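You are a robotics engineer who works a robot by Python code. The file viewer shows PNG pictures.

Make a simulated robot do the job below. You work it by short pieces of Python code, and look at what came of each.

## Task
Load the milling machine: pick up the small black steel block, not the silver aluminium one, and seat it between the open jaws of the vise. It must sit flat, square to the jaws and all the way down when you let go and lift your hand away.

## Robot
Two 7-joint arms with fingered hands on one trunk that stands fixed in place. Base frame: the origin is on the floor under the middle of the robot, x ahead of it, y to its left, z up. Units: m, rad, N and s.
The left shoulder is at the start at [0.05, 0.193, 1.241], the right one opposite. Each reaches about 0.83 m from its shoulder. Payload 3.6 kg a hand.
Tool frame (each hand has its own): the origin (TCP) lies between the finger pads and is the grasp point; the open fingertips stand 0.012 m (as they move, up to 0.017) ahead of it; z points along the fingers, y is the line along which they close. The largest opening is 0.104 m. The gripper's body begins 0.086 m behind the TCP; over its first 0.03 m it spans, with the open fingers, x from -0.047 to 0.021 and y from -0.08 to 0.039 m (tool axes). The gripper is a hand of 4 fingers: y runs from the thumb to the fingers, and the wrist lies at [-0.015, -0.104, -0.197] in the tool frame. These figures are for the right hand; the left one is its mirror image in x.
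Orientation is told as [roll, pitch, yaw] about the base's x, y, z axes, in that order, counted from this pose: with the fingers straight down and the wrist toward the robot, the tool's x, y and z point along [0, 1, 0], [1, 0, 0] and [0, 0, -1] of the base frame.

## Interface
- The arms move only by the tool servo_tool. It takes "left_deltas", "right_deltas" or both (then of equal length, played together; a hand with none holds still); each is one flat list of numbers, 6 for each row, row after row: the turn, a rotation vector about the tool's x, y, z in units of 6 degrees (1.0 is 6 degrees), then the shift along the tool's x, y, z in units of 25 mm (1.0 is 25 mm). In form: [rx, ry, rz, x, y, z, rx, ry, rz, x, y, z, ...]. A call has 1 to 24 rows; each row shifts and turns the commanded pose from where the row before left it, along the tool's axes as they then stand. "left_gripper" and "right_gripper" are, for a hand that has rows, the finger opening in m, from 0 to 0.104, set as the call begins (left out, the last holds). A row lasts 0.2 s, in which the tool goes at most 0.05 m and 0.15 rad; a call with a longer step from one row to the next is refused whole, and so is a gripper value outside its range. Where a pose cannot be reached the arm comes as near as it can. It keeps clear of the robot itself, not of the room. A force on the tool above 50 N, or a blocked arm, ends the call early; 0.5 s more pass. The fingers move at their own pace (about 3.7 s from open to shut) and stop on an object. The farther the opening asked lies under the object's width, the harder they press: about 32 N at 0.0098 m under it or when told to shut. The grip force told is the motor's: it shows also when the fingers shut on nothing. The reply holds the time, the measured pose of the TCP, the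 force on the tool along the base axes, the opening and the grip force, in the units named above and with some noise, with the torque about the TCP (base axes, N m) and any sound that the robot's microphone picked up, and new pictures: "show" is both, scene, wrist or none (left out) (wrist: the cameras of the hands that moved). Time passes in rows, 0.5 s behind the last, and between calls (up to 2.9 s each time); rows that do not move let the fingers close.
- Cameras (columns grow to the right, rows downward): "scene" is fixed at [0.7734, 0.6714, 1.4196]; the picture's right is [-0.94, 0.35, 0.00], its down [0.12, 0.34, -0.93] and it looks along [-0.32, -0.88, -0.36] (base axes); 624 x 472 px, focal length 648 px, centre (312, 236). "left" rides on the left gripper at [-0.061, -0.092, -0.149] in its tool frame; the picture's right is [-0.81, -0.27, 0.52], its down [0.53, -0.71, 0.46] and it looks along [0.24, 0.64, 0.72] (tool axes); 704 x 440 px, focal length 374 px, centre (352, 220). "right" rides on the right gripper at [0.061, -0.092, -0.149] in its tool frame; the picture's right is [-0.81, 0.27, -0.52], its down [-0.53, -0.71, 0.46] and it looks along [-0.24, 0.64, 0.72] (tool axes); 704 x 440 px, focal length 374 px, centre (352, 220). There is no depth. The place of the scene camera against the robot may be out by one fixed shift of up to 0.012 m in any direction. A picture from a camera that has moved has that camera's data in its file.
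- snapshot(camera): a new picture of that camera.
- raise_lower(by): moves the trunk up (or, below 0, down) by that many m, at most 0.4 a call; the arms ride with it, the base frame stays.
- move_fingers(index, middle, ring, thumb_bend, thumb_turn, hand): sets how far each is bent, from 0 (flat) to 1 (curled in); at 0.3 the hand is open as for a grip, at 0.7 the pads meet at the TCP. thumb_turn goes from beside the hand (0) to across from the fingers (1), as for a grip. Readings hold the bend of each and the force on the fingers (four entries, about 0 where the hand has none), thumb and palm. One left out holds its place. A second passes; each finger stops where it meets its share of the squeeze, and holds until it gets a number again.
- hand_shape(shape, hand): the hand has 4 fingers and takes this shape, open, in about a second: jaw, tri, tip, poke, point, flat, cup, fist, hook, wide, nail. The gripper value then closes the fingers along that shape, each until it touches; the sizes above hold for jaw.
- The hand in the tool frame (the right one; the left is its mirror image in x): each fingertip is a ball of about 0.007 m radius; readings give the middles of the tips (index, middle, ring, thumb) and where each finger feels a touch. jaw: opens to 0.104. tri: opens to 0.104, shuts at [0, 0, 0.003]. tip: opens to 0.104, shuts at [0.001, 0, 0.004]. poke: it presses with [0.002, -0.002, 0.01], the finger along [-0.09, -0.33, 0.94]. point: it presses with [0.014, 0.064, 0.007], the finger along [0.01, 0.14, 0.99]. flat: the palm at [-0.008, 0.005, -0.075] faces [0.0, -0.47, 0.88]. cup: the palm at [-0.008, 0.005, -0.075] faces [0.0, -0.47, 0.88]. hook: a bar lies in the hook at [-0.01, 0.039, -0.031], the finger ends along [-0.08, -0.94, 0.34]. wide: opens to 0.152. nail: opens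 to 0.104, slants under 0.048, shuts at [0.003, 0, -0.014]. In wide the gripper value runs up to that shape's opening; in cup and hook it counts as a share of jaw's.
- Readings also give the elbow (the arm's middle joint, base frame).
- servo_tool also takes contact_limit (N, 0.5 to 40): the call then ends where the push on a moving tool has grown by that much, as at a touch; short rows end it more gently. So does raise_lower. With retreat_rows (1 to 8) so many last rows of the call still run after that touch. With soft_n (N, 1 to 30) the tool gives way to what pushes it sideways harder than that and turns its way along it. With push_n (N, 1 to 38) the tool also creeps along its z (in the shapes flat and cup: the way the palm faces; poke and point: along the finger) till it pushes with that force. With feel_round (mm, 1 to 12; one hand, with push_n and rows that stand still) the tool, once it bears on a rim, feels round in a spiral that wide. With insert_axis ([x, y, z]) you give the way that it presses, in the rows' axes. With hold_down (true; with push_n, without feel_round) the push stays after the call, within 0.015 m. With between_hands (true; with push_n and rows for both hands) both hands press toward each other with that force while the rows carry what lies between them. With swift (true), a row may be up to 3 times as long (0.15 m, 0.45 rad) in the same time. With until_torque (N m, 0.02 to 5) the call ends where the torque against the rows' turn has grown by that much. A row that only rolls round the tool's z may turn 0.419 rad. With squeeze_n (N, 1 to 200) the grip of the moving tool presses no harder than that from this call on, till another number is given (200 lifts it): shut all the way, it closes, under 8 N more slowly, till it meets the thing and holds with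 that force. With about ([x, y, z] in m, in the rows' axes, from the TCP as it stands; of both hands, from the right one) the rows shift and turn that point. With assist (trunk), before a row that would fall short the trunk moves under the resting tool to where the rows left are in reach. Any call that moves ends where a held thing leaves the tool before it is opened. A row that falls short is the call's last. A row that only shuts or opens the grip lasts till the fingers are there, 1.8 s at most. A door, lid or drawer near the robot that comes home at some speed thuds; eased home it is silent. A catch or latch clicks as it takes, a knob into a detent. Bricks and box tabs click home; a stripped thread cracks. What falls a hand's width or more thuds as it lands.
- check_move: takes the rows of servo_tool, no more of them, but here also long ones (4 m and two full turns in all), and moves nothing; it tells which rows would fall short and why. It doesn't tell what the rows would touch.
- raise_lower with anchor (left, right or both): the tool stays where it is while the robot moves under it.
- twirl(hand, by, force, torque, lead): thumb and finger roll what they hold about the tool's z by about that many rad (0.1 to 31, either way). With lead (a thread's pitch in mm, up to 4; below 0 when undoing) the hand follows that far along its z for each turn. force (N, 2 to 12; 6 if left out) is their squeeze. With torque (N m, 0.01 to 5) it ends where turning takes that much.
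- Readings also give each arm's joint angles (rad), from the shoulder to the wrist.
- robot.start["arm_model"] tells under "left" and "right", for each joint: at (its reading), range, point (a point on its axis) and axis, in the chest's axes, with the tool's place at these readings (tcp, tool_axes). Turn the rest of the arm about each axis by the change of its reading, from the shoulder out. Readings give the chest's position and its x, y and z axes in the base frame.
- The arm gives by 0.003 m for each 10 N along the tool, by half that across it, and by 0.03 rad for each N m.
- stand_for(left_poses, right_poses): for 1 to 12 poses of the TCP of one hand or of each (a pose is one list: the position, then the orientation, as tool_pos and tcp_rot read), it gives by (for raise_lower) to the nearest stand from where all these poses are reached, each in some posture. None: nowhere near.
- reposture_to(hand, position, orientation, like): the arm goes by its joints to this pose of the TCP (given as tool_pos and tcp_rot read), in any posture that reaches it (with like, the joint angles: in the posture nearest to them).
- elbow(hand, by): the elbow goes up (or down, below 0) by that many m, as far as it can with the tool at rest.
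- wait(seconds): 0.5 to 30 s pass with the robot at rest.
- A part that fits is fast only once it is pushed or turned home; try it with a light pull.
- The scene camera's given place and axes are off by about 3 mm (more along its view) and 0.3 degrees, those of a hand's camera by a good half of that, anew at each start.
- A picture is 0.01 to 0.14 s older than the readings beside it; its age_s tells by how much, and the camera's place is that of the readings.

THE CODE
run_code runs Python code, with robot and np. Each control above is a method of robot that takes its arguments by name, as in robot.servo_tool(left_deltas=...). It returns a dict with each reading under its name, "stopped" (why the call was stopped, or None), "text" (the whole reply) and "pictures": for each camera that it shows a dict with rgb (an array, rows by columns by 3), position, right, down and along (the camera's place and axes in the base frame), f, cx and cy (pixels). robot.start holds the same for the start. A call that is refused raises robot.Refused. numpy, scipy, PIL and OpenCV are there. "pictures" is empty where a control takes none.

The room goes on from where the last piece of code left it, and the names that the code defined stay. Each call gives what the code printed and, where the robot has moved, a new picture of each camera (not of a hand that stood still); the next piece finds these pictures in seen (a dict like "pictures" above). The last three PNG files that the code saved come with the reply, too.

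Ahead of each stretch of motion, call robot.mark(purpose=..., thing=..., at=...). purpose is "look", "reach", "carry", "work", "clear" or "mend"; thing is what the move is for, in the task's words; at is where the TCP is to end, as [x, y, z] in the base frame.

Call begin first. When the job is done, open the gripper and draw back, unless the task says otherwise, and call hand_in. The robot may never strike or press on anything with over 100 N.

Request:
begin()

```text
The code runs in /workdir/runs/start0.
t: 0.0
left_tool_pos: [0.4913, 0.2595, 1.227]
left_tcp_rot: [-0.001, 0.001, -0.001]
left_ft_force: [0.6, 0.8, 0.8]
left_moment: [0.0, -0.01, 0.02]
left_width: 0.1037
left_gripper_force: 0.1
left_shape: jaw
left_bend: [0.3, 0.3, 0.3, 0.3, 0.97]
left_finger forces: [0.0, 0.0, 0.0, 0.1, 0.0, 0.0]
left_fingertips: [[-0.0053, 0.0578, 0.0029], [0.0111, 0.0597, 0.0033], [0.0279, 0.0596, 0.0002], [0.0004, -0.0586, 0.002]]
left_joint angles: [-0.072, 2.169, 0.735, 1.92, 1.702, -1.094, 0.801]
left_elbow: [0.15, 0.436, 1.4045]
right_tool_pos: [0.3751, -0.1878, 1.2689]
right_tcp_rot: [0.001, 0.0, 0.0]
right_ft_force: [-0.7, 0.1, -0.3]
right_moment: [-0.04, -0.03, 0.0]
right_width: 0.1036
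right_gripper_force: 0.0
right_shape: jaw
right_bend: [0.3, 0.3, 0.3, 0.3, 0.97]
right_finger forces: [0.0, 0.1, 0.0, 0.0, 0.0, 0.1]
right_fingertips: [[0.006, 0.0587, 0.0025], [-0.0109, 0.0591, 0.0046], [-0.0282, 0.0591, -0.0002], [-0.0002, -0.0588, 0.0016]]
right_joint angles: [0.398, 2.335, 0.581, 2.234, -1.161, 1.08, -2.138]
right_elbow: [0.064, -0.4078, 1.4701]
trunk travel left (down, up): [-0.468, 0.068]
chest position: [0.0305, -0.0001, 1.2492]
chest axes: [[0.9352, -0.0002, -0.3542], [0.0002, 1.0, 0.0], [0.3542, -0.0001, 0.9352]]
at 0 s; pictures: scene, right, left
```

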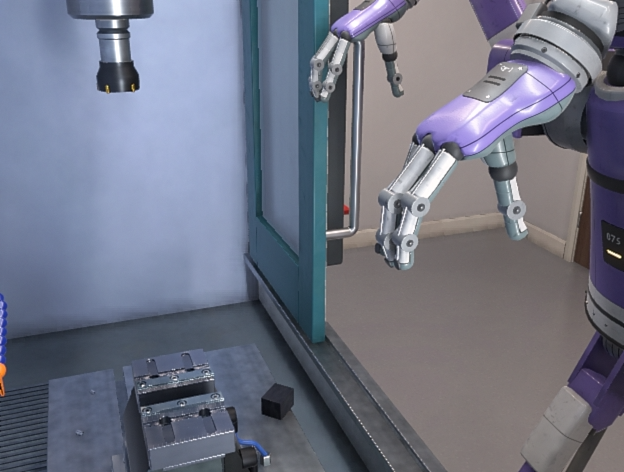

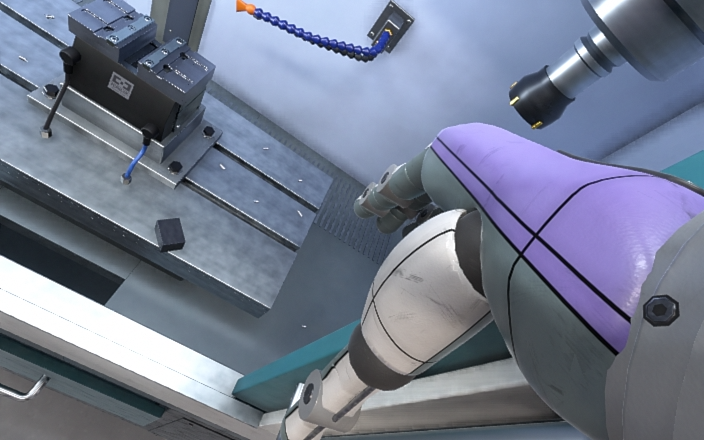

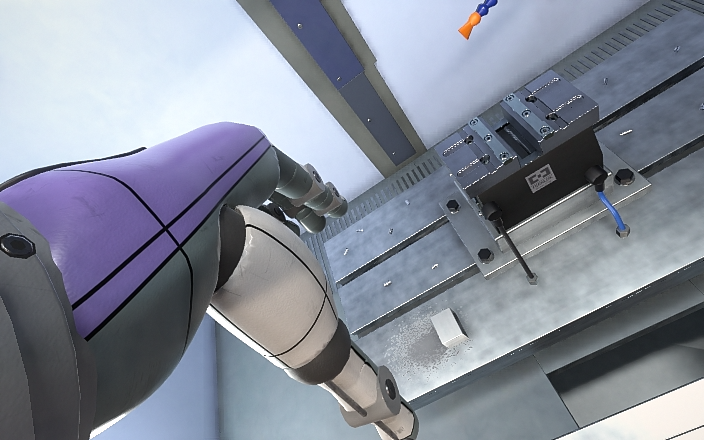

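```python
from PIL import Image
import json
S=robot.start
print(S.keys())
for k,p in S['pictures'].items():
    print(k,{a:(b if a!='rgb' else b.shape) for a,b in p.items()})
print(S['arm_model'])
P0=S['pictures']
def crop(p,box,s,name):
    im=Image.fromarray(p['rgb']).crop(box); im=im.resize((im.width*s,im.height*s),Image.BICUBIC); im.save(name)
crop(P0['scene'],(100,330,320,472),5,'a.png')
crop(P0['right'],(20,0,260,270),4,'b.png')
crop(P0['left'],(420,50,660,300),4,'c.png')
```

```text
dict_keys(['stopped', 'text', 't', 'left_tool_pos', 'left_tcp_rot', 'left_ft_force', 'left_moment', 'left_width', 'left_gripper_force', 'left_shape', 'left_bend', 'left_finger forces', 'left_fingertips', 'left_joint angles', 'left_elbow', 'right_tool_pos', 'right_tcp_rot', 'right_ft_force', 'right_moment', 'right_width', 'right_gripper_force', 'right_shape', 'right_bend', 'right_finger forces', 'right_fingertips', 'right_joint angles', 'right_elbow', 'trunk travel left (down, up)', 'chest position', 'chest axes', 'pictures', 'arm_model'])
scene {'position': array([0.7734, 0.6714, 1.4196]), 'right': array([-0.9382,  0.3461,  0.    ]), 'down': array([ 0.1249,  0.3387, -0.9326]), 'along': array([-0.3227, -0.875 , -0.361 ]), 'f': 648.4, 'cx': 312.0, 'cy': 236.0, 'age_s': 0.051, 'rgb': (472, 624, 3)}
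right {'position': array([ 0.2835, -0.1266,  1.4196]), 'right': array([ 0.2742, -0.81  ,  0.5185]), 'down': array([-0.7122, -0.5333, -0.4564]), 'along': array([ 0.6462, -0.2442, -0.723 ]), 'f': 373.7, 'cx': 352.0, 'cy': 220.0, 'age_s': 0.04, 'rgb': (440, 704, 3)}
left {'position': array([0.3987, 0.1995, 1.3764]), 'right': array([-0.2747, -0.8102, -0.5178]), 'down': array([-0.7135,  0.5328, -0.4552]), 'along': array([ 0.6446,  0.2443, -0.7245]), 'f': 373.7, 'cx': 352.0, 'cy': 220.0, 'age_s': 0.026, 'rgb': (440, 704, 3)}
{'left': {'at': [-0.07121, 2.17014, 0.73548, 1.91916, 1.7017, -1.09345, 0.80163], 'range': [[-1.15192, 2.96706], [-0.40143, 2.56563], [-2.56563, 2.56563], [0.03491, 2.51327], [-2.86234, 2.86234], [-2.00713, 2.00713], [-3.00197, 3.00197]], 'point': [[0.02, 0.1246, 0.0], [0.02, 0.1926, 0.0], [0.0237, 0.2699, 0.0527], [0.0552, 0.4392, 0.1901], [0.1303, 0.3993, 0.2361], [0.271, 0.2745, 0.2905], [0.3176, 0.2745, 0.2612]], 'axis': [[0.0, -1.0, 0.0], [0.9975, 0.0, -0.0711], [-0.0401, -0.8258, -0.5626], [0.6257, 0.4182, -0.6585], [-0.7186, 0.6376, -0.2778], [-0.3827, -0.696, -0.6075], [-0.8459, -0.0005, 0.5334]], 'slides': [False, False, False, False, False, False, False], 'tcp': [0.4386, 0.2595, 0.1431], 'tool_axes': [[-0.0008, 1.0, -0.0004], [0.935, 0.0009, 0.3546], [0.3546, -0.0001, -0.935]]}, 'right': {'at': [0.39741, 2.33508, 0.58102, 2.23367, -1.16064, 1.08036, -2.1389], 'range': [[-1.15192, 2.96706], [-0.40143, 2.56563], [-2.56563, 2.56563], [0.03491, 2.51327], [-2.86234, 2.86234], [-2.00713, 2.00713], [-3.00197, 3.00197]], 'point': [[0.02, -0.1246, 0.0], [0.02, -0.1926, 0.0], [-0.0051, -0.2602, 0.0597], [-0.0456, -0.4068, 0.2192], [0.0194, -0.348, 0.26], [0.147, -0.2024, 0.2895], [0.1935, -0.2024, 0.2601]], 'axis': [[0.0, -1.0, 0.0], [-0.922, 0.0, -0.3871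], [-0.2679, -0.7219, 0.638], [-0.7397, 0.5785, 0.3439], [0.6515, 0.7436, 0.1503], [-0.4497, 0.5381, -0.7129], [0.8459, 0.0002, -0.5334]], 'slides': [False, False, False, False, False, False, False], 'tcp': [0.3145, -0.1873, 0.1421], 'tool_axes': [[-0.0001, 1.0, 0.0002], [0.9351, 0.0, 0.3545], [0.3545, 0.0002, -0.9351]]}}
at 0 s; pictures: a.png, b.png, c.png
```

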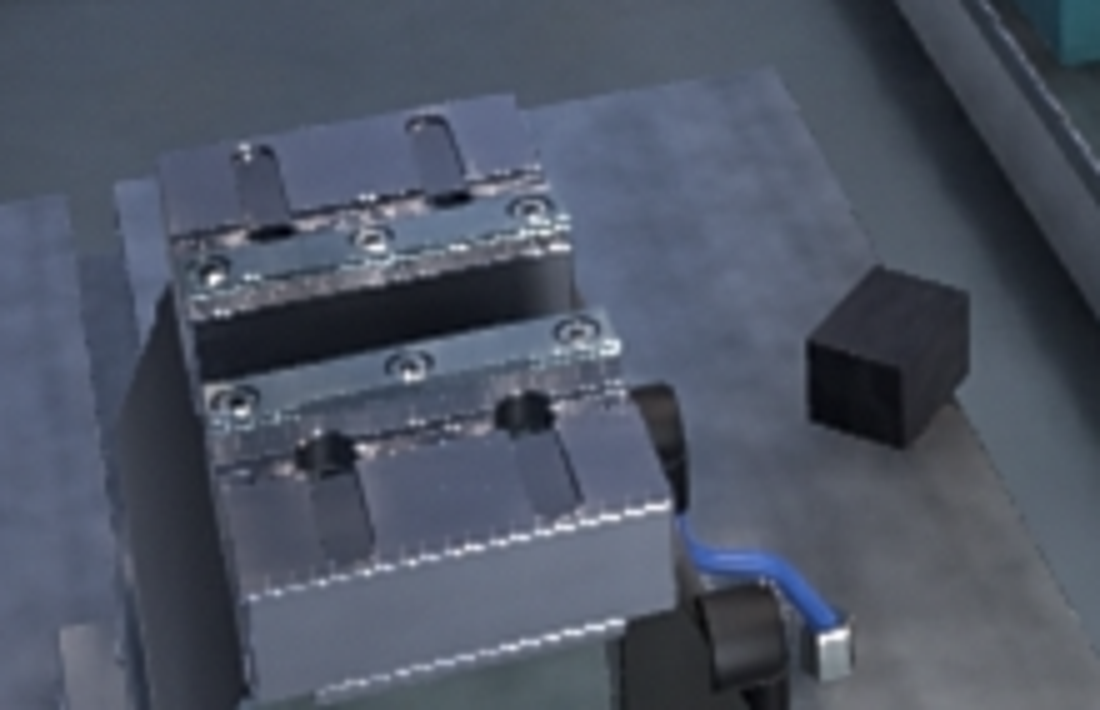

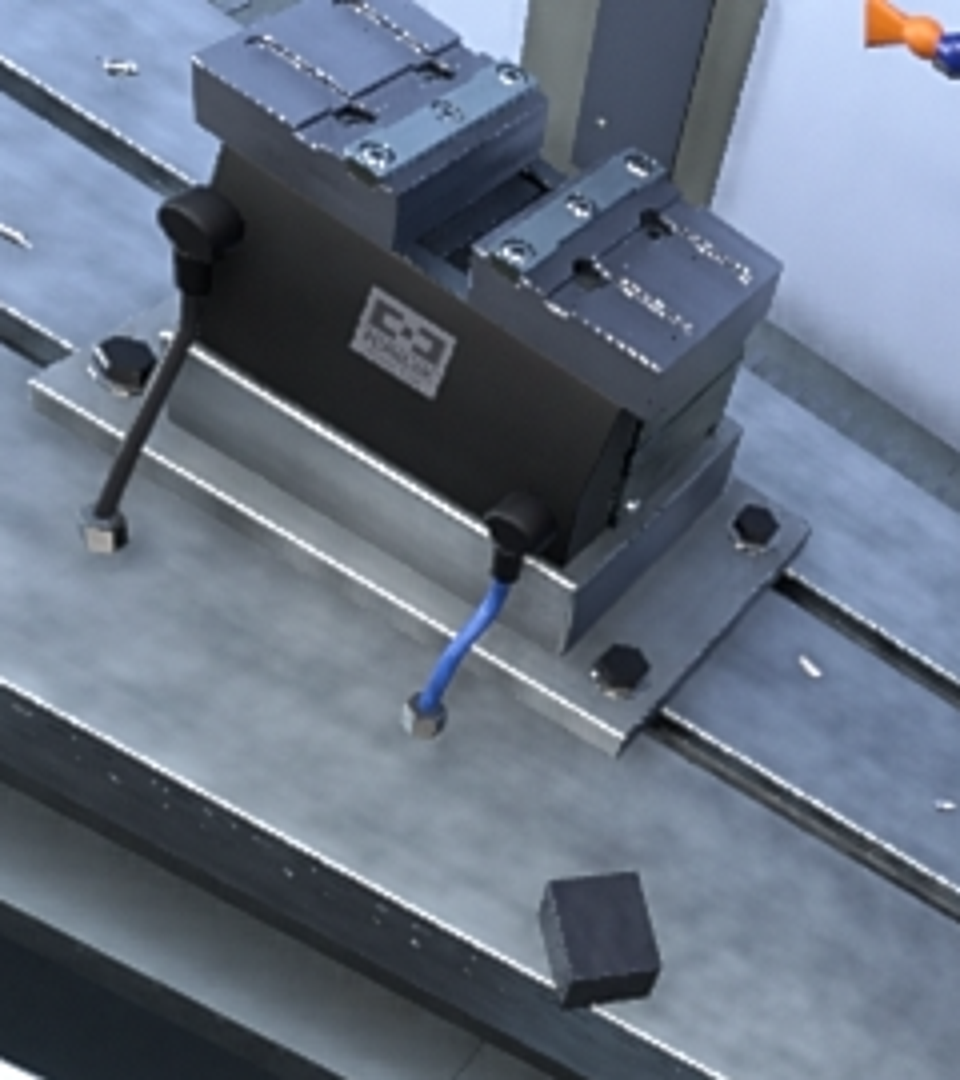

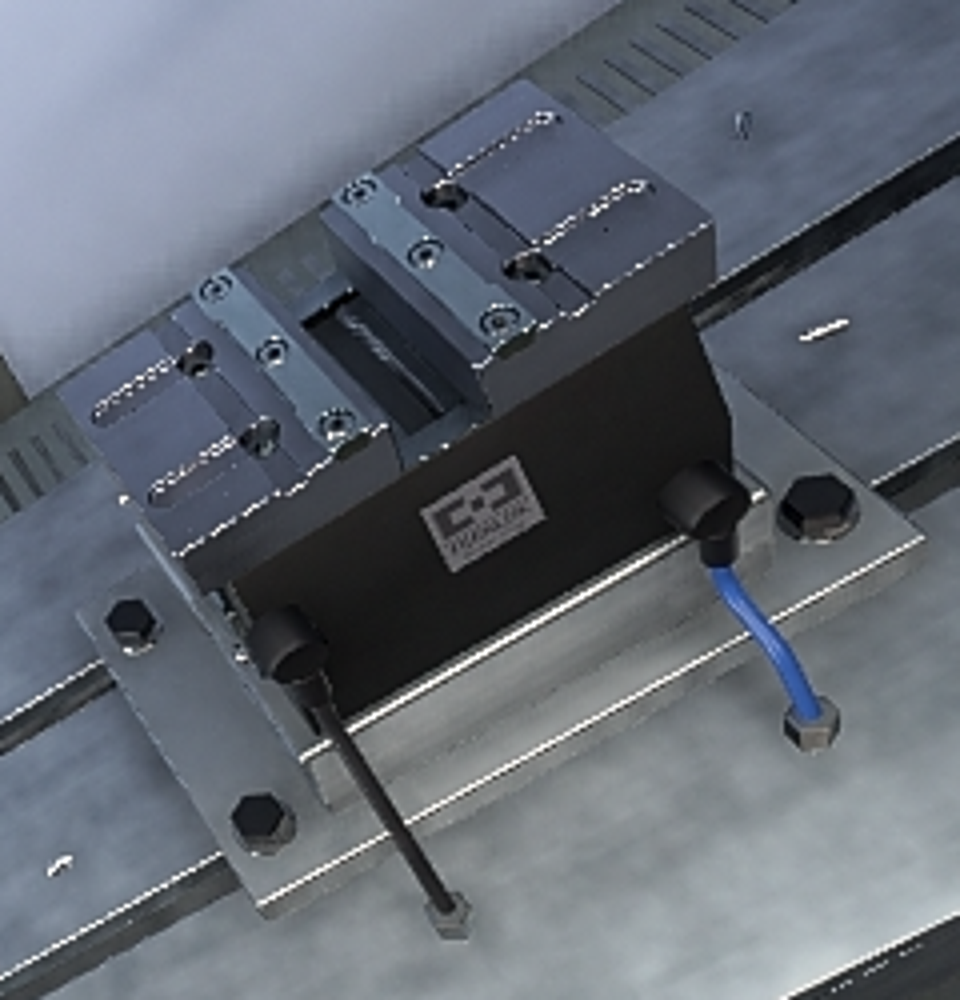

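```python
from scipy.optimize import least_squares
from scipy.spatial.transform import Rotation as Rot
np.set_printoptions(precision=4,suppress=True)
def ray(p,u,v):
    d=np.array(p['along'])+np.array(p['right'])*(u-p['cx'])/p['f']+np.array(p['down'])*(v-p['cy'])/p['f']
    return np.array(p['position']),d/np.linalg.norm(d)
def proj(p,X):
    d=np.array(X)-p['position']; z=d@p['along']
    return np.stack([p['cx']+p['f']*(d@p['right'])/z,p['cy']+p['f']*(d@p['down'])/z],-1)
def tri(rs):
    A=np.zeros((3,3));b=np.zeros(3)
    for o,d in rs:
        M=np.eye(3)-np.outer(d,d);A+=M;b+=M@o
    X=np.linalg.solve(A,b)
    return X,[float(np.round(np.linalg.norm(np.cross(X-o,d))*1000,1)) for o,d in rs]
def onz(r,z):
    o,d=r;return o+d*(z-o[2])/d[2]
A=lambda u,v:ray(P0['scene'],100+u/5,330+v/5)
B=lambda u,v:ray(P0['right'],20+u/4,v/4)
C=lambda u,v:ray(P0['left'],420+u/4,50+v/4)
bolts=[((577,331),(376,157),(337,425)),((408,366),(446,112),(272,351)),((236,404),(512,76),(215,289)),((531,210),(516,252),(500,321)),((372,239),(580,207),(426,254)),((212,271),(641,165),(358,191))]
for a,b,c in bolts:
    print(tri([A(*a),B(*b),C(*c)]),tri([B(*b),C(*c)]))
print('fit',tri([B(424,718),C(811,727)]),tri([B(104,533),C(447,915)]))
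print('plate',tri([B(620,735),C(922,538)]),tri([B(30,384),C(260,905)]))
# averaged snapshots
def avg(cam,n=6):
    ps=[robot.snapshot(camera=cam)['pictures'][cam] for i in range(n)]
    p=dict(ps[-1]); p['rgb']=np.mean([q['rgb'].astype(float) for q in ps],0).round().astype(np.uint8)
    for k in ['position','right','down','along']: p[k]=np.mean([q[k] for q in ps],0)
    return p
Q={c:avg(c) for c in ['scene','right','left']}
def crop(p,box,s,name,g=1.0):
    a=(255*(p['rgb']/255.)**g).astype(np.uint8)
    im=Image.fromarray(a).crop(box); im=im.resize((im.width*s,im.height*s),Image.BICUBIC); im.save(name); return im
crop(Q['scene'],(250,372,310,432),15,'a.png',0.6)
crop(Q['right'],(140,205,200,265),15,'b.png',0.6)
crop(Q['left'],(460,85,570,185),9,'c.png',0.7)
for c in Q: print(c,[Q[c][k] for k in ['position','right','down','along']])
```

```text
(array([0.6697, 0.1233, 1.0281]), [7.1, 1.7, 5.7]) (array([0.671 , 0.126 , 1.0221]), [1.6, 1.6])
(array([0.7041, 0.1238, 1.0288]), [6.6, 1.6, 5.2]) (array([0.7053, 0.1262, 1.0235]), [1.5, 1.5])
(array([0.738 , 0.1238, 1.0283]), [6.4, 1.3, 5.5]) (array([0.7404, 0.1262, 1.0222]), [1.7, 1.7])
(array([0.6697, 0.076 , 1.028 ]), [6.7, 1.8, 5.1]) (array([0.6702, 0.078 , 1.0231]), [1.3, 1.3])
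(array([0.7037, 0.0761, 1.0282]), [6.8, 1.6, 5.4]) (array([0.7049, 0.078 , 1.0228]), [1.6, 1.6])
(array([0.7379, 0.076 , 1.0287]), [5.7, 1.2, 5.2]) (array([0.7409, 0.0778, 1.0226]), [1.8, 1.8])
fit (array([0.5984, 0.0466, 0.8572]), [2.5, 2.5]) (array([0.6004, 0.1682, 0.8542]), [1.6, 1.6])
plate (array([ 0.6301, -0.0121,  0.868 ]), [2.4, 2.4]) (array([0.6301, 0.2178, 0.8664]), [2.0, 2.0])
scene [array([0.7734, 0.6714, 1.4196]), array([-0.9382,  0.3461,  0.    ]), array([ 0.1249,  0.3387, -0.9326]), array([-0.3227, -0.875 , -0.361 ])]
right [array([ 0.2835, -0.1266,  1.4196]), array([ 0.2742, -0.81  ,  0.5185]), array([-0.7122, -0.5333, -0.4564]), array([ 0.6462, -0.2442, -0.723 ])]
left [array([0.3987, 0.1995, 1.3764]), array([-0.2747, -0.8102, -0.5178]), array([-0.7135,  0.5328, -0.4552]), array([ 0.6446,  0.2443, -0.7245])]
at 0 s; pictures: a.png, b.png, c.png
```

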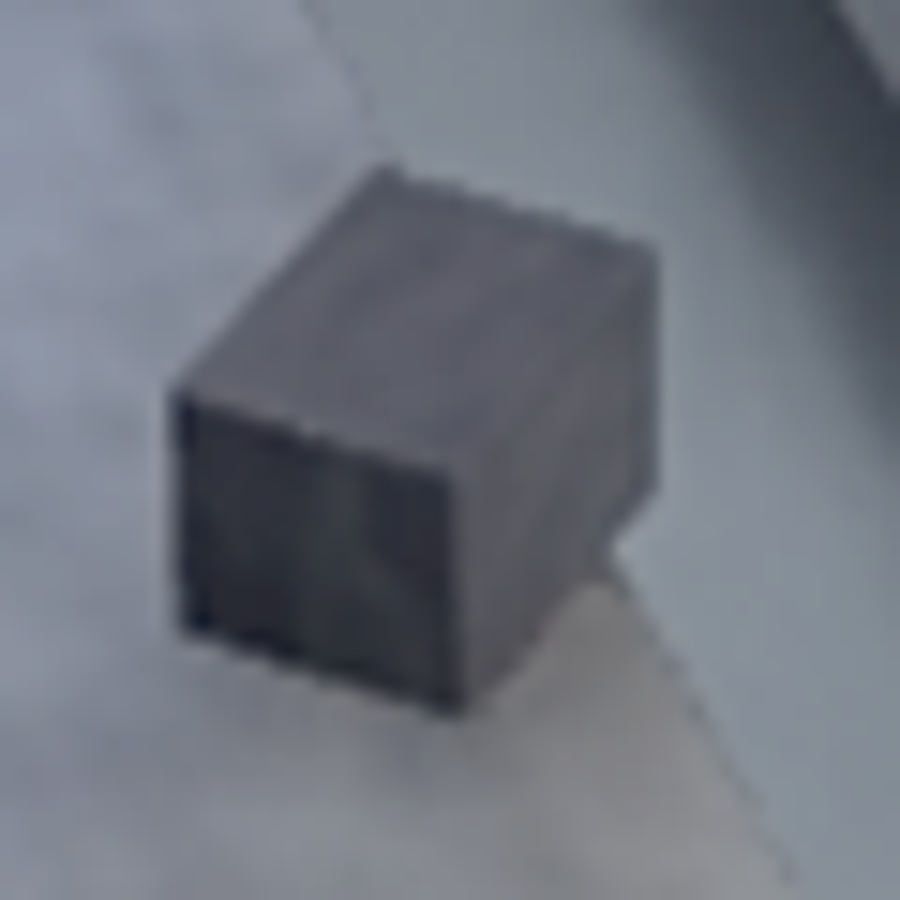

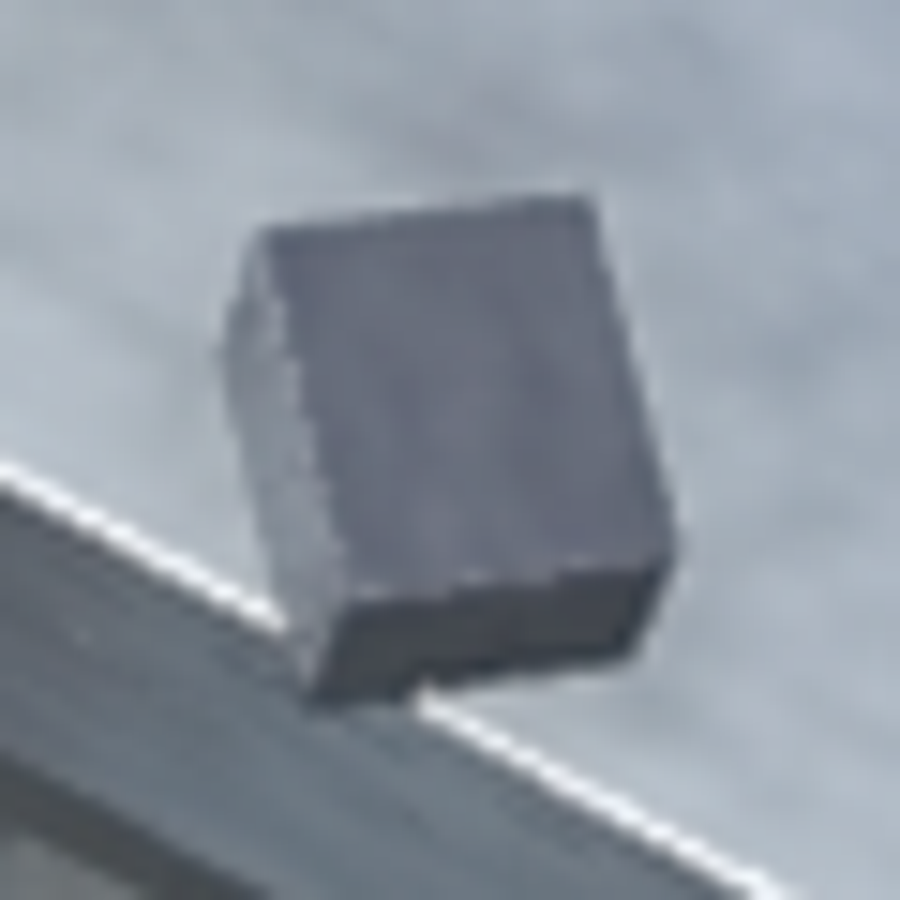

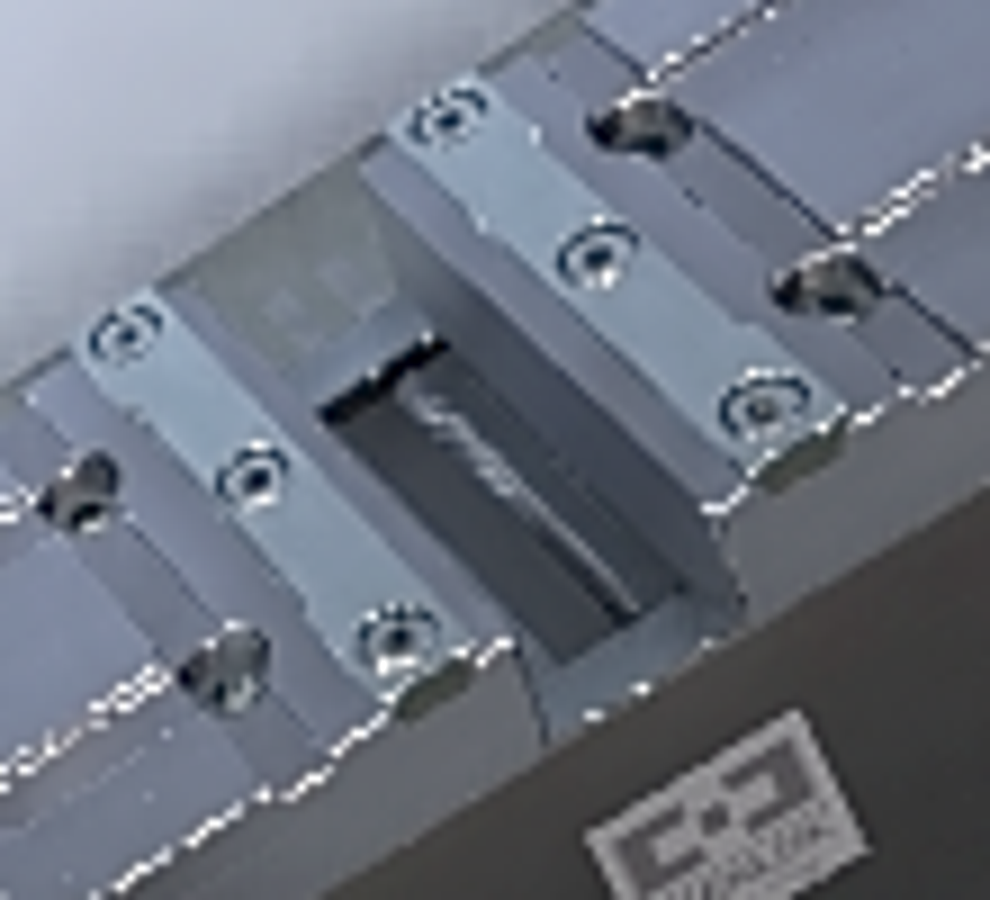

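```python
# scene camera shift from bolts
Xb=[tri([B(*b),C(*c)])[0] for a,b,c in bolts]
def res(s):
    p=dict(P0['scene']);p['position']=p['position']+s
    return np.concatenate([(proj(p,X)-np.array([100+a[0]/5,330+a[1]/5])) for X,(a,b,c) in zip(Xb,bolts)]+[s*30])
sh=least_squares(res,np.zeros(3)).x;print('shift',sh,res(sh))
Sc=dict(Q['scene']);Sc['position']=Sc['position']+sh
# corners: u axis = long axis pointing to +x+y ; v = left of u
def corner(q,su,sv,top):
    x,y,z,th,L,W,H=q
    u=np.array([np.cos(th),np.sin(th),0]);v=np.array([-np.sin(th),np.cos(th),0])
    return np.array([x,y,z])+u*su*L/2+v*sv*W/2+np.array([0,0,H*top])
obsS=[((1,-1,1),(168,385)),((1,1,1),(455,468)),((-1,1,1),(660,243)),((-1,-1,1),(382,160)),((1,-1,0),(178,632)),((1,1,0),(465,718)),((-1,1,0),(660,490))]
obsR=[((1,1,1),(258,228)),((1,-1,1),(595,192)),((-1,-1,1),(680,558)),((-1,1,1),(345,600)),((1,1,0),(218,345)),((-1,1,0),(303,708)),((-1,-1,0),(635,665))]
def res(q):
    r=[proj(Sc,corner(q,*k))-np.array([250+u/15,372+v/15]) for k,(u,v) in obsS]
    r+=[proj(Q['right'],corner(q,*k))-np.array([140+u/15,205+v/15]) for k,(u,v) in obsR]
    return np.concatenate(r)
f=least_squares(res,[0.55,-0.05,0.85,0.9,0.045,0.035,0.025]);print(f.x,np.degrees(f.x[3]),f.fun)
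C2=lambda u,v:ray(Q['left'],460+u/9,85+v/9)
for n,uv in dict(Lb=(397,640),Rb=(762,410),Lins_far=(157,290),Rins_far=(388,132),Lins_near=(470,648),Rins_near=(742,472),Lledge_near=(512,645),Rledge_near=(706,514),Rledge_far=(358,168)).items():
    print(n,onz(C2(*uv),1.024),onz(C2(*uv),1.02))
crop(Q['right'],(95,5,205,95),10,'a.png',0.7)
crop(Q['scene'],(125,355,235,435),10,'b.png',0.7)
```

```text
shift [0.0004 0.0262 0.004 ] [-0.3551  0.4576  0.5056 -0.8246  0.1498 -0.1066  0.2113 -0.2471  0.5573
  0.2753 -1.068   0.4795  0.011   0.7866  0.1209]
[ 0.5505 -0.0543  0.8535  0.7696  0.04    0.0305  0.0278] 44.09566302552076 [-1.0339 -0.5801 -1.139  -0.4941 -1.6479 -0.4791 -1.6397 -0.1716 -1.138
 -0.6152 -1.4449 -0.5694 -1.4394 -0.7843 -1.3023  0.5051 -1.3612  0.5887
 -0.7568  0.2186 -1.1035  0.6525 -1.215   1.1429 -1.158   1.1569 -1.3187
  0.6457]
Lb [0.6678 0.1269 1.024 ] [0.6709 0.1261 1.02  ]
Rb [0.6677 0.0793 1.024 ] [0.6708 0.078  1.02  ]
Lins_far [0.7399 0.1201 1.024 ] [0.7438 0.1192 1.02  ]
Rins_far [0.7403 0.0854 1.024 ] [0.7442 0.0841 1.02  ]
Lins_near [0.6609 0.1213 1.024 ] [0.6639 0.1205 1.02  ]
Rins_near [0.6616 0.0859 1.024 ] [0.6645 0.0846 1.02  ]
Lledge_near [0.6579 0.1176 1.024 ] [0.6609 0.1167 1.02  ]
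Rledge_near [0.6591 0.092  1.024 ] [0.6621 0.0907 1.02  ]
Rledge_far [0.7379 0.0912 1.024 ] [0.7418 0.09   1.02  ]
at 0 s; pictures: a.png, b.png
```

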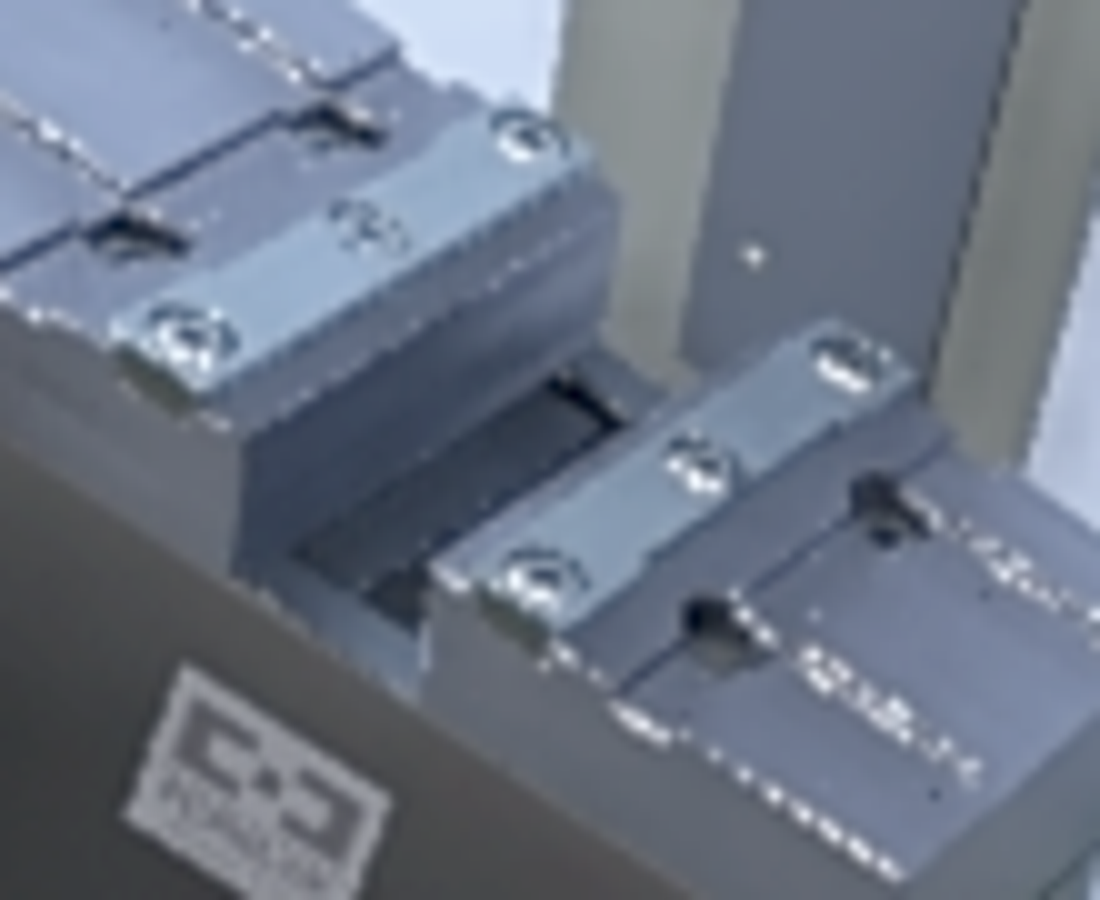

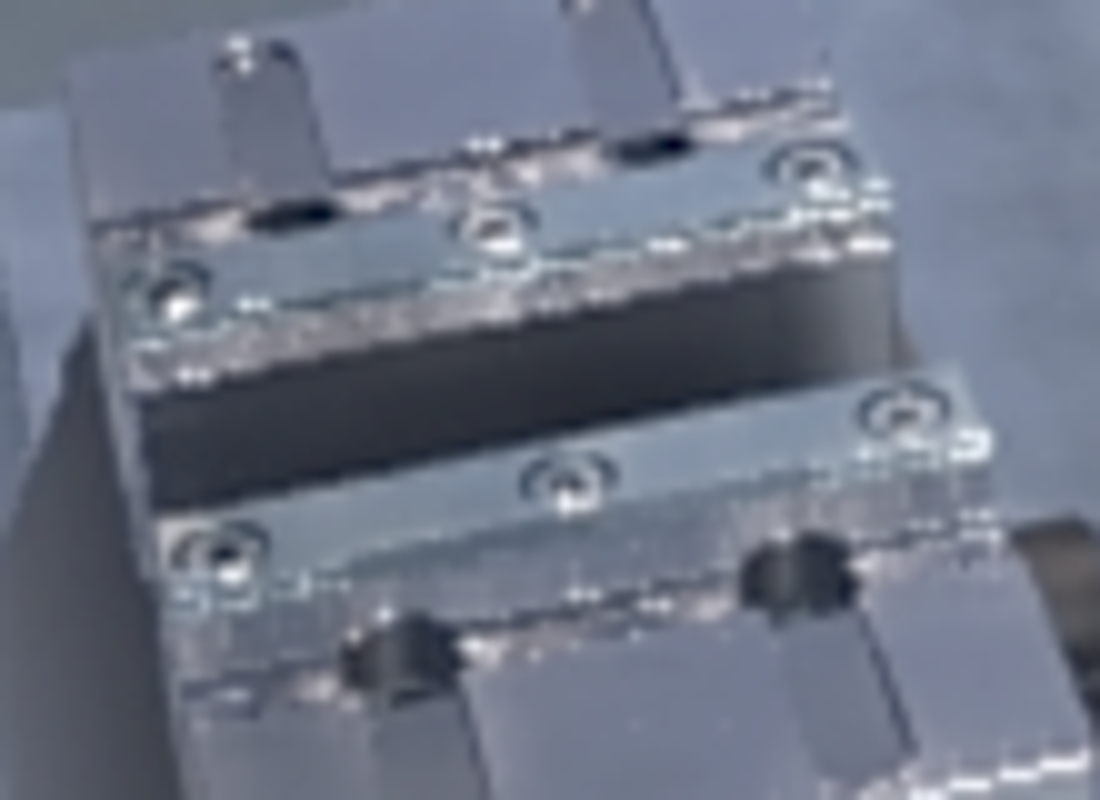

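```python
Sc0=Q['scene'];Rr=Q['right'];Ll=Q['left']
print('cutter',tri([ray(Sc0,117,91),ray(Rr,524,108)]))
print('door foot',tri([ray(Sc0,313,342),ray(Rr,237,381)]),tri([ray(Sc0,325,340),ray(Rr,233,396)]))
print('nozzle',tri([ray(Rr,237,5),ray(Ll,463,35)]))
print('table corner',tri([ray(Sc0,255,344),ray(Rr,270,308)]))
print('alu',onz(ray(Ll,447,325),0.88))
for hand in ['left','right']:
    for poses in ([[0.5505,-0.054,0.87,0,0,0.77]],[[0.705,0.102,1.04,0,0,0]],[[0.5505,-0.054,0.87,0,0,0.77],[0.705,0.102,1.04,0,0,0],[0.705,0.102,1.10,0,0,0]]):
        try:
            r=robot.stand_for(**{hand+'_poses':poses});print(hand,len(poses),r['text'])
        except Exception as e: print(hand,e)
crop(Rr,(0,200,420,440),3,'a.png',0.8)
crop(Sc0,(200,0,460,472),2,'b.png',0.8)
```

```text
cutter (array([ 0.708 , -0.3236,  1.273 ]), [2.9, 2.9])
door foot (array([ 0.4259, -0.2507,  0.8382]), [5.6, 5.6]) (array([ 0.4045, -0.2538,  0.8371]), [3.3, 3.3])
nozzle (array([0.8758, 0.0642, 1.039 ]), [2.2, 2.2])
table corner (array([ 0.5342, -0.2421,  0.8615]), [3.5, 3.5])
alu [0.5875 0.2944 0.88  ]
left 1 by: -0.2
left 1 by: -0.1
left 3 by: -0.1
right 1 by: 0.0
right 1 by: None
right 3 by: None
at 0 s; pictures: scene, a.png, b.png
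```

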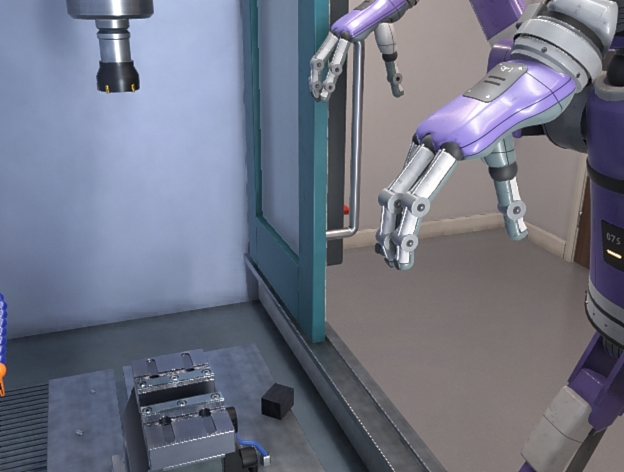

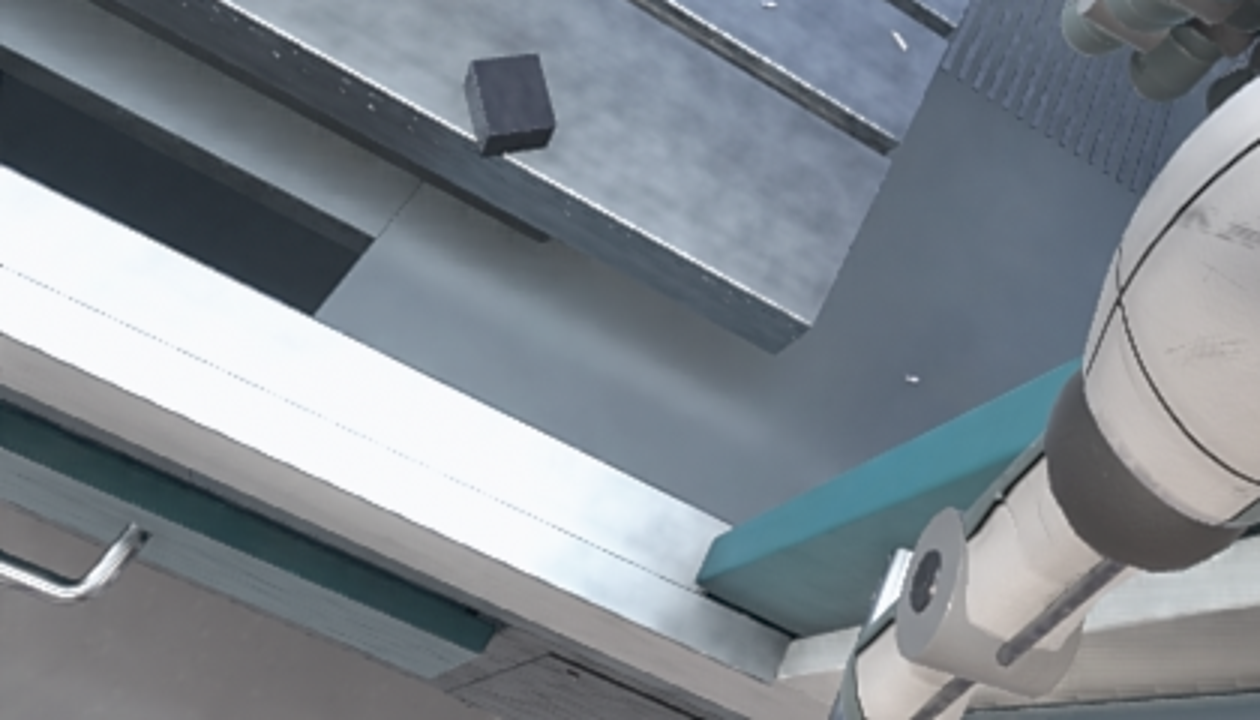

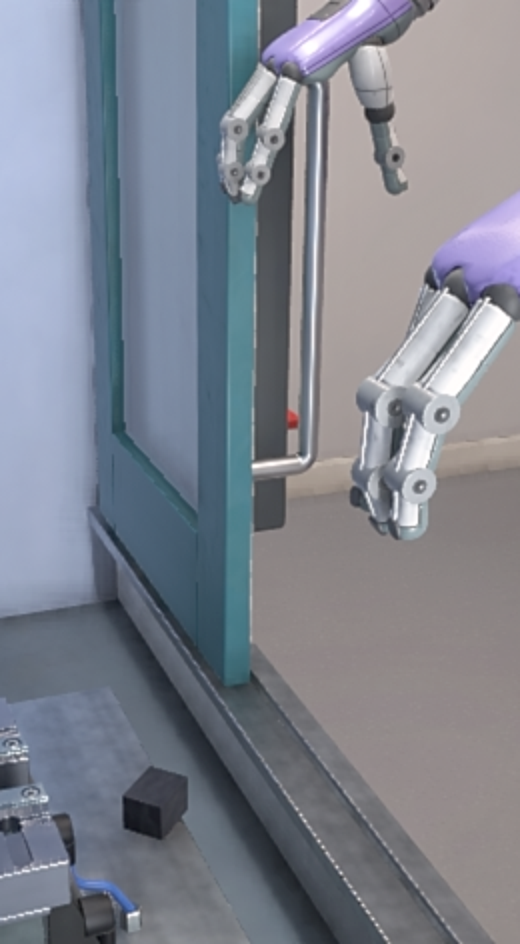

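```python
R0=np.array([[0,1,0],[1,0,0],[0,0,-1.]]).T
def Rof(rpy): return Rot.from_euler('xyz',rpy).as_matrix()@R0
def rpyof(R): return Rot.from_matrix(R@R0.T).as_euler('xyz')
def rows_from(p0,Ra,poses):
    out=[];p=np.array(p0,float);R=Ra
    for q,Rq in poses:
        out+=list(Rot.from_matrix(R.T@Rq).as_rotvec()/np.radians(6))+list(R.T@(np.array(q)-p)/0.025)
        p=np.array(q,float);R=Rq
    return [float(x) for x in out]
def line(p0,Ra,p1,Rb,n):
    w=Rot.from_matrix(Ra.T@Rb).as_rotvec()
    return [(np.array(p0)+(np.array(p1)-p0)*t,Ra@Rot.from_rotvec(w*t).as_matrix()) for t in np.arange(1,n+1)/n]
def chk(hand,wps,st=S):
    p=np.array(st[hand+'_tool_pos']);R=Rof(st[hand+'_tcp_rot']);poses=[];a,Ra=p,R
    for q,rpy,n in wps:
        Rq=Rof(rpy) if np.ndim(rpy)==1 else rpy
        poses+=line(a,Ra,q,Rq,n);a,Ra=np.array(q),Rq
    r=robot.check_move(**{hand+'_deltas':rows_from(p,R,poses)});print(hand,r['text']);return r
for hand in ['left','right']:
    r=chk(hand,[([0.55,-0.054,0.98],[0,0,0.77],8),([0.55,-0.054,0.868],[0,0,0.77],3),([0.56,-0.04,1.07],[0,0,0.6],4),([0.705,0.102,1.08],[0,0,0],6),([0.705,0.102,1.035],[0,0,0],2)])
print(r.keys())
chk('left',[([0.705,0.102,1.08],[0,0,0],6),([0.705,0.102,1.035],[0,0,0],2)])
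chk('left',[([0.55,-0.054,0.98],[0,0,-0.8],8),([0.55,-0.054,0.868],[0,0,-0.8],3)])
for rpy in ([0,-0.1,0],[0,-0.2,0],[0.2,0,0],[0.35,0,0],[0.2,-0.1,0],[0.3,-0.15,0]):
    print(rpy,robot.stand_for(right_poses=[[0.705,0.102,1.04]+rpy,[0.705,0.102,1.07]+rpy])['text'])
```

```text
left left hand would fall short: row 5, 6, 7, 8, 9, 10, 11, 12, 13, 14, 15, 16, 17, 18, 19, 20, 21, 22, 23 (row 5: joint 2 at its end (1 is at the shoulder); short by 0.041 m and 0.087 rad; another posture of the arm reaches the last pose; with assist the robot looks for a place from which the rows are in reach)
left fingertips at the last pose, as now bent (base frame): [[0.765, 0.097, 1.032], [0.766, 0.114, 1.031], [0.767, 0.131, 1.035], [0.648, 0.103, 1.033]]
right right hand would fall short: row 10, 11, 12, 16, 17, 18, 19, 20, 21, 22, 23 (row 10: joint 1, 2 at its end (1 is at the shoulder); short by 0.008 m and 0.0 rad; no clear posture reaches the last pose from here; it does with the tool turned by [0.367, -0.367, 0.0] rad about the base axes; with assist the robot looks for a place from which the rows are in reach)
right fingertips at the last pose, as now bent (base frame): [[0.764, 0.108, 1.033], [0.765, 0.091, 1.032], [0.765, 0.074, 1.036], [0.647, 0.102, 1.034]]
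dict_keys(['stopped', 'text', 'right hand would fall short', 'right fingertips at the last pose, as now bent (base frame)', 'pictures'])
left left hand would fall short: row 5, 6, 7, 8 (row 5: joint 2 at its end (1 is at the shoulder); short by 0.027 m and 0.0 rad; another posture of the arm reaches the last pose; with assist the robot looks for a place from which the rows are in reach)
left fingertips at the last pose, as now bent (base frame): [[0.765, 0.097, 1.032], [0.765, 0.114, 1.031], [0.766, 0.131, 1.035], [0.647, 0.103, 1.033]]
left left hand would fall short: row 7, 8, 9, 10, 11 (row 7: joint 1, 2 at its end (1 is at the shoulder); short by 0.033 m and 0.07 rad; another posture of the arm reaches the last pose; with assist the robot looks for a place from which the rows are in reach)
left fingertips at the last pose, as now bent (base frame): [[0.588, -0.099, 0.865], [0.601, -0.088, 0.864], [0.614, -0.077, 0.868], [0.511, -0.011, 0.866]]
[0, -0.1, 0] by: None
[0, -0.2, 0] by: -0.1
[0.2, 0, 0] by: None
[0.35, 0, 0] by: None
[0.2, -0.1, 0] by: -0.1
[0.3, -0.15, 0] by: -0.1
at 0 s; pictures: scene
```

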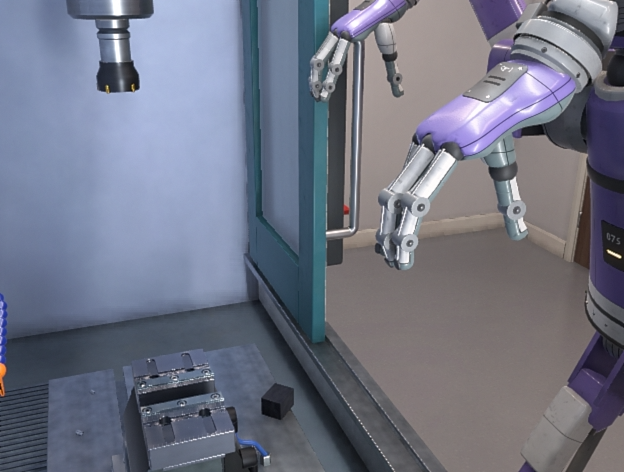

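```python
AM=S['arm_model']
def fk(hand,q,cp,cR):
    m=AM[hand];R=np.eye(3);t=np.zeros(3);pts=[]
    for i in range(7):
        a=np.array(m['axis'][i]);a/=np.linalg.norm(a);p=np.array(m['point'][i])
        pts.append(cp+cR@(R@p+t))
        Ri=Rot.from_rotvec(a*(q[i]-m['at'][i])).as_matrix()
        t=R@(p-Ri@p)+t;R=R@Ri
    return cp+cR@(R@np.array(m['tcp'])+t),cR@R@np.array(m['tool_axes']).T,np.array(pts)
cp=np.array(S['chest position']);cR=np.array(S['chest axes']).T
for h in ['left','right']: print(fk(h,S[h+'_joint angles'],cp,cR))
def ik(hand,p,R,q0,cp,cR,w=0.002,qref=None):
    rg=np.array(AM[hand]['range']); qref=q0 if qref is None else qref
    def r(q):
        a,Ra,_=fk(hand,q,cp,cR)
        return np.concatenate([a-p,0.2*Rot.from_matrix(Ra@R.T).as_rotvec(),w*(q-qref)])
    f=least_squares(r,np.clip(q0,rg[:,0]+.03,rg[:,1]-.03),bounds=(rg[:,0]+.02,rg[:,1]-.02),max_nfev=60)
    return f.x,np.linalg.norm(f.fun[:6])
rng=np.random.default_rng(0)
for hand,p,rpy in [('left',[0.705,0.102,1.036],[0,0,0]),('left',[0.55,-0.054,0.868],[0,0,0.77]),('right',[0.55,-0.054,0.868],[0,0,0.77]),('right',[0.705,0.102,1.036],[0,0,0])]:
    print(hand,p,rpy);rg=np.array(AM[hand]['range'])
    for i in range(8):
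        q,e=ik(hand,np.array(p),Rof(rpy),rng.uniform(rg[:,0],rg[:,1]),cp,cR)
        if e<0.06: print('  ',q.round(2),round(e,4),fk(hand,q,cp,cR)[2][3])
```

```text
(array([0.491 , 0.2595, 1.2268]), array([[-0.0004,  1.    , -0.0017],
       [ 1.    ,  0.0004, -0.0002],
       [-0.0003, -0.0017, -1.    ]]), array([[0.0492, 0.1245, 1.2421],
       [0.0492, 0.1925, 1.2421],
       [0.0714, 0.2699, 1.29  ],
       [0.1496, 0.4393, 1.4071],
       [0.2361, 0.3994, 1.4234],
       [0.3869, 0.2746, 1.4243],
       [0.42  , 0.2745, 1.3803]]))
(array([ 0.3749, -0.1874,  1.2708]), array([[ 0.0005,  1.0001,  0.0012],
       [ 1.    , -0.0005,  0.0007],
       [ 0.0007,  0.0012, -1.0001]]), array([[ 0.0492, -0.1247,  1.2421],
       [ 0.0492, -0.1927,  1.2421],
       [ 0.0468, -0.2603,  1.3068],
       [ 0.0653, -0.4069,  1.4703],
       [ 0.1405, -0.3481,  1.4855],
       [ 0.2703, -0.2025,  1.4679],
       [ 0.3034, -0.2025,  1.424 ]]))
left [0.705, 0.102, 1.036] [0, 0, 0]
   [ 2.31  0.13 -2.55  0.98  1.99 -0.6   0.77] 0.0001 [0.3481 0.2173 1.3331]
   [ 2.27 -0.38  2.55  0.89 -2.18 -0.61 -0.33] 0.0086 [0.3359 0.0915 1.3184]
   [ 2.27 -0.38  2.55  0.89 -2.18 -0.61 -0.33] 0.0086 [0.3359 0.0915 1.3185]
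   [ 1.9  -0.06 -0.16  0.05 -2.84  1.05  2.98] 0.0532 [0.3613 0.1704 1.261 ]
   [-1.13  2.55  1.38  1.38 -2.05  0.85 -2.13] 0.0513 [0.3232 0.3439 1.2576]
   [ 1.75  0.3  -1.19  0.98 -2.28  1.21 -2.48] 0.0001 [0.3517 0.2601 1.1961]
   [ 1.98  0.33 -1.71  0.98 -1.91  1.   -2.35] 0.0001 [0.3535 0.2668 1.2522]
left [0.55, -0.054, 0.868] [0, 0, 0.77]
   [ 2.01 -0.31 -2.46  1.06 -1.62  1.18 -0.9 ] 0.0001 [0.3411 0.0783 1.2407]
   [ 1.   -0.38 -0.55  1.06  2.56  1.67 -1.81] 0.0001 [0.2391 0.062  1.0297]
   [ 1.16 -0.22 -0.91  1.07 -0.16 -1.76  1.56] 0.0001 [0.2756 0.1027 1.0449]
   [ 1.4  -0.1  -1.35  1.07  0.36 -1.73  1.85] 0.0001 [0.3172 0.1321 1.0914]
   [ 1.02 -0.36 -0.59  1.07 -0.54 -1.69  1.36] 0.0002 [0.2426 0.067  1.0299]
right [0.55, -0.054, 0.868] [0, 0, 0.77]
   [ 0.99  0.36 -0.66  1.53  0.75 -1.19 -0.16] 0.0001 [ 0.2428 -0.2869  1.0143]
   [ 0.82 -0.06 -0.1   1.53  0.36 -1.46 -0.59] 0.0001 [ 0.2121 -0.1697  0.9753]
   [ 2.12  0.33 -2.55  1.46 -0.94  0.07  2.98] 0.0131 [ 0.3492 -0.2776  1.2739]
   [ 1.44  0.6  -1.41  1.53 -2.09  0.79 -2.93] 0.0001 [ 0.2921 -0.3464  1.1172]
   [ 1.36  0.59 -1.29  1.53 -2.13  0.85 -2.98] 0.0002 [ 0.2849 -0.3432  1.1006]
   [-1.13  2.55  0.9   1.66  1.01 -0.3   0.77] 0.03 [ 0.3208 -0.349   1.2448]
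right [0.705, 0.102, 1.036] [0, 0, 0]
   [ 1.94 -0.37 -1.85  0.21 -1.71  0.96 -2.43] 0.011 [ 0.33   -0.0537  1.2363]
   [ 1.81 -0.38 -0.79  0.25  0.38 -1.07  0.64] 0.0112 [ 0.3315 -0.0572  1.2287]
   [ 1.83 -0.38 -0.91  0.23  0.5  -1.05  0.65] 0.011 [ 0.3306 -0.0551  1.232 ]
at 0 s; pictures: none, as the robot has not moved
```

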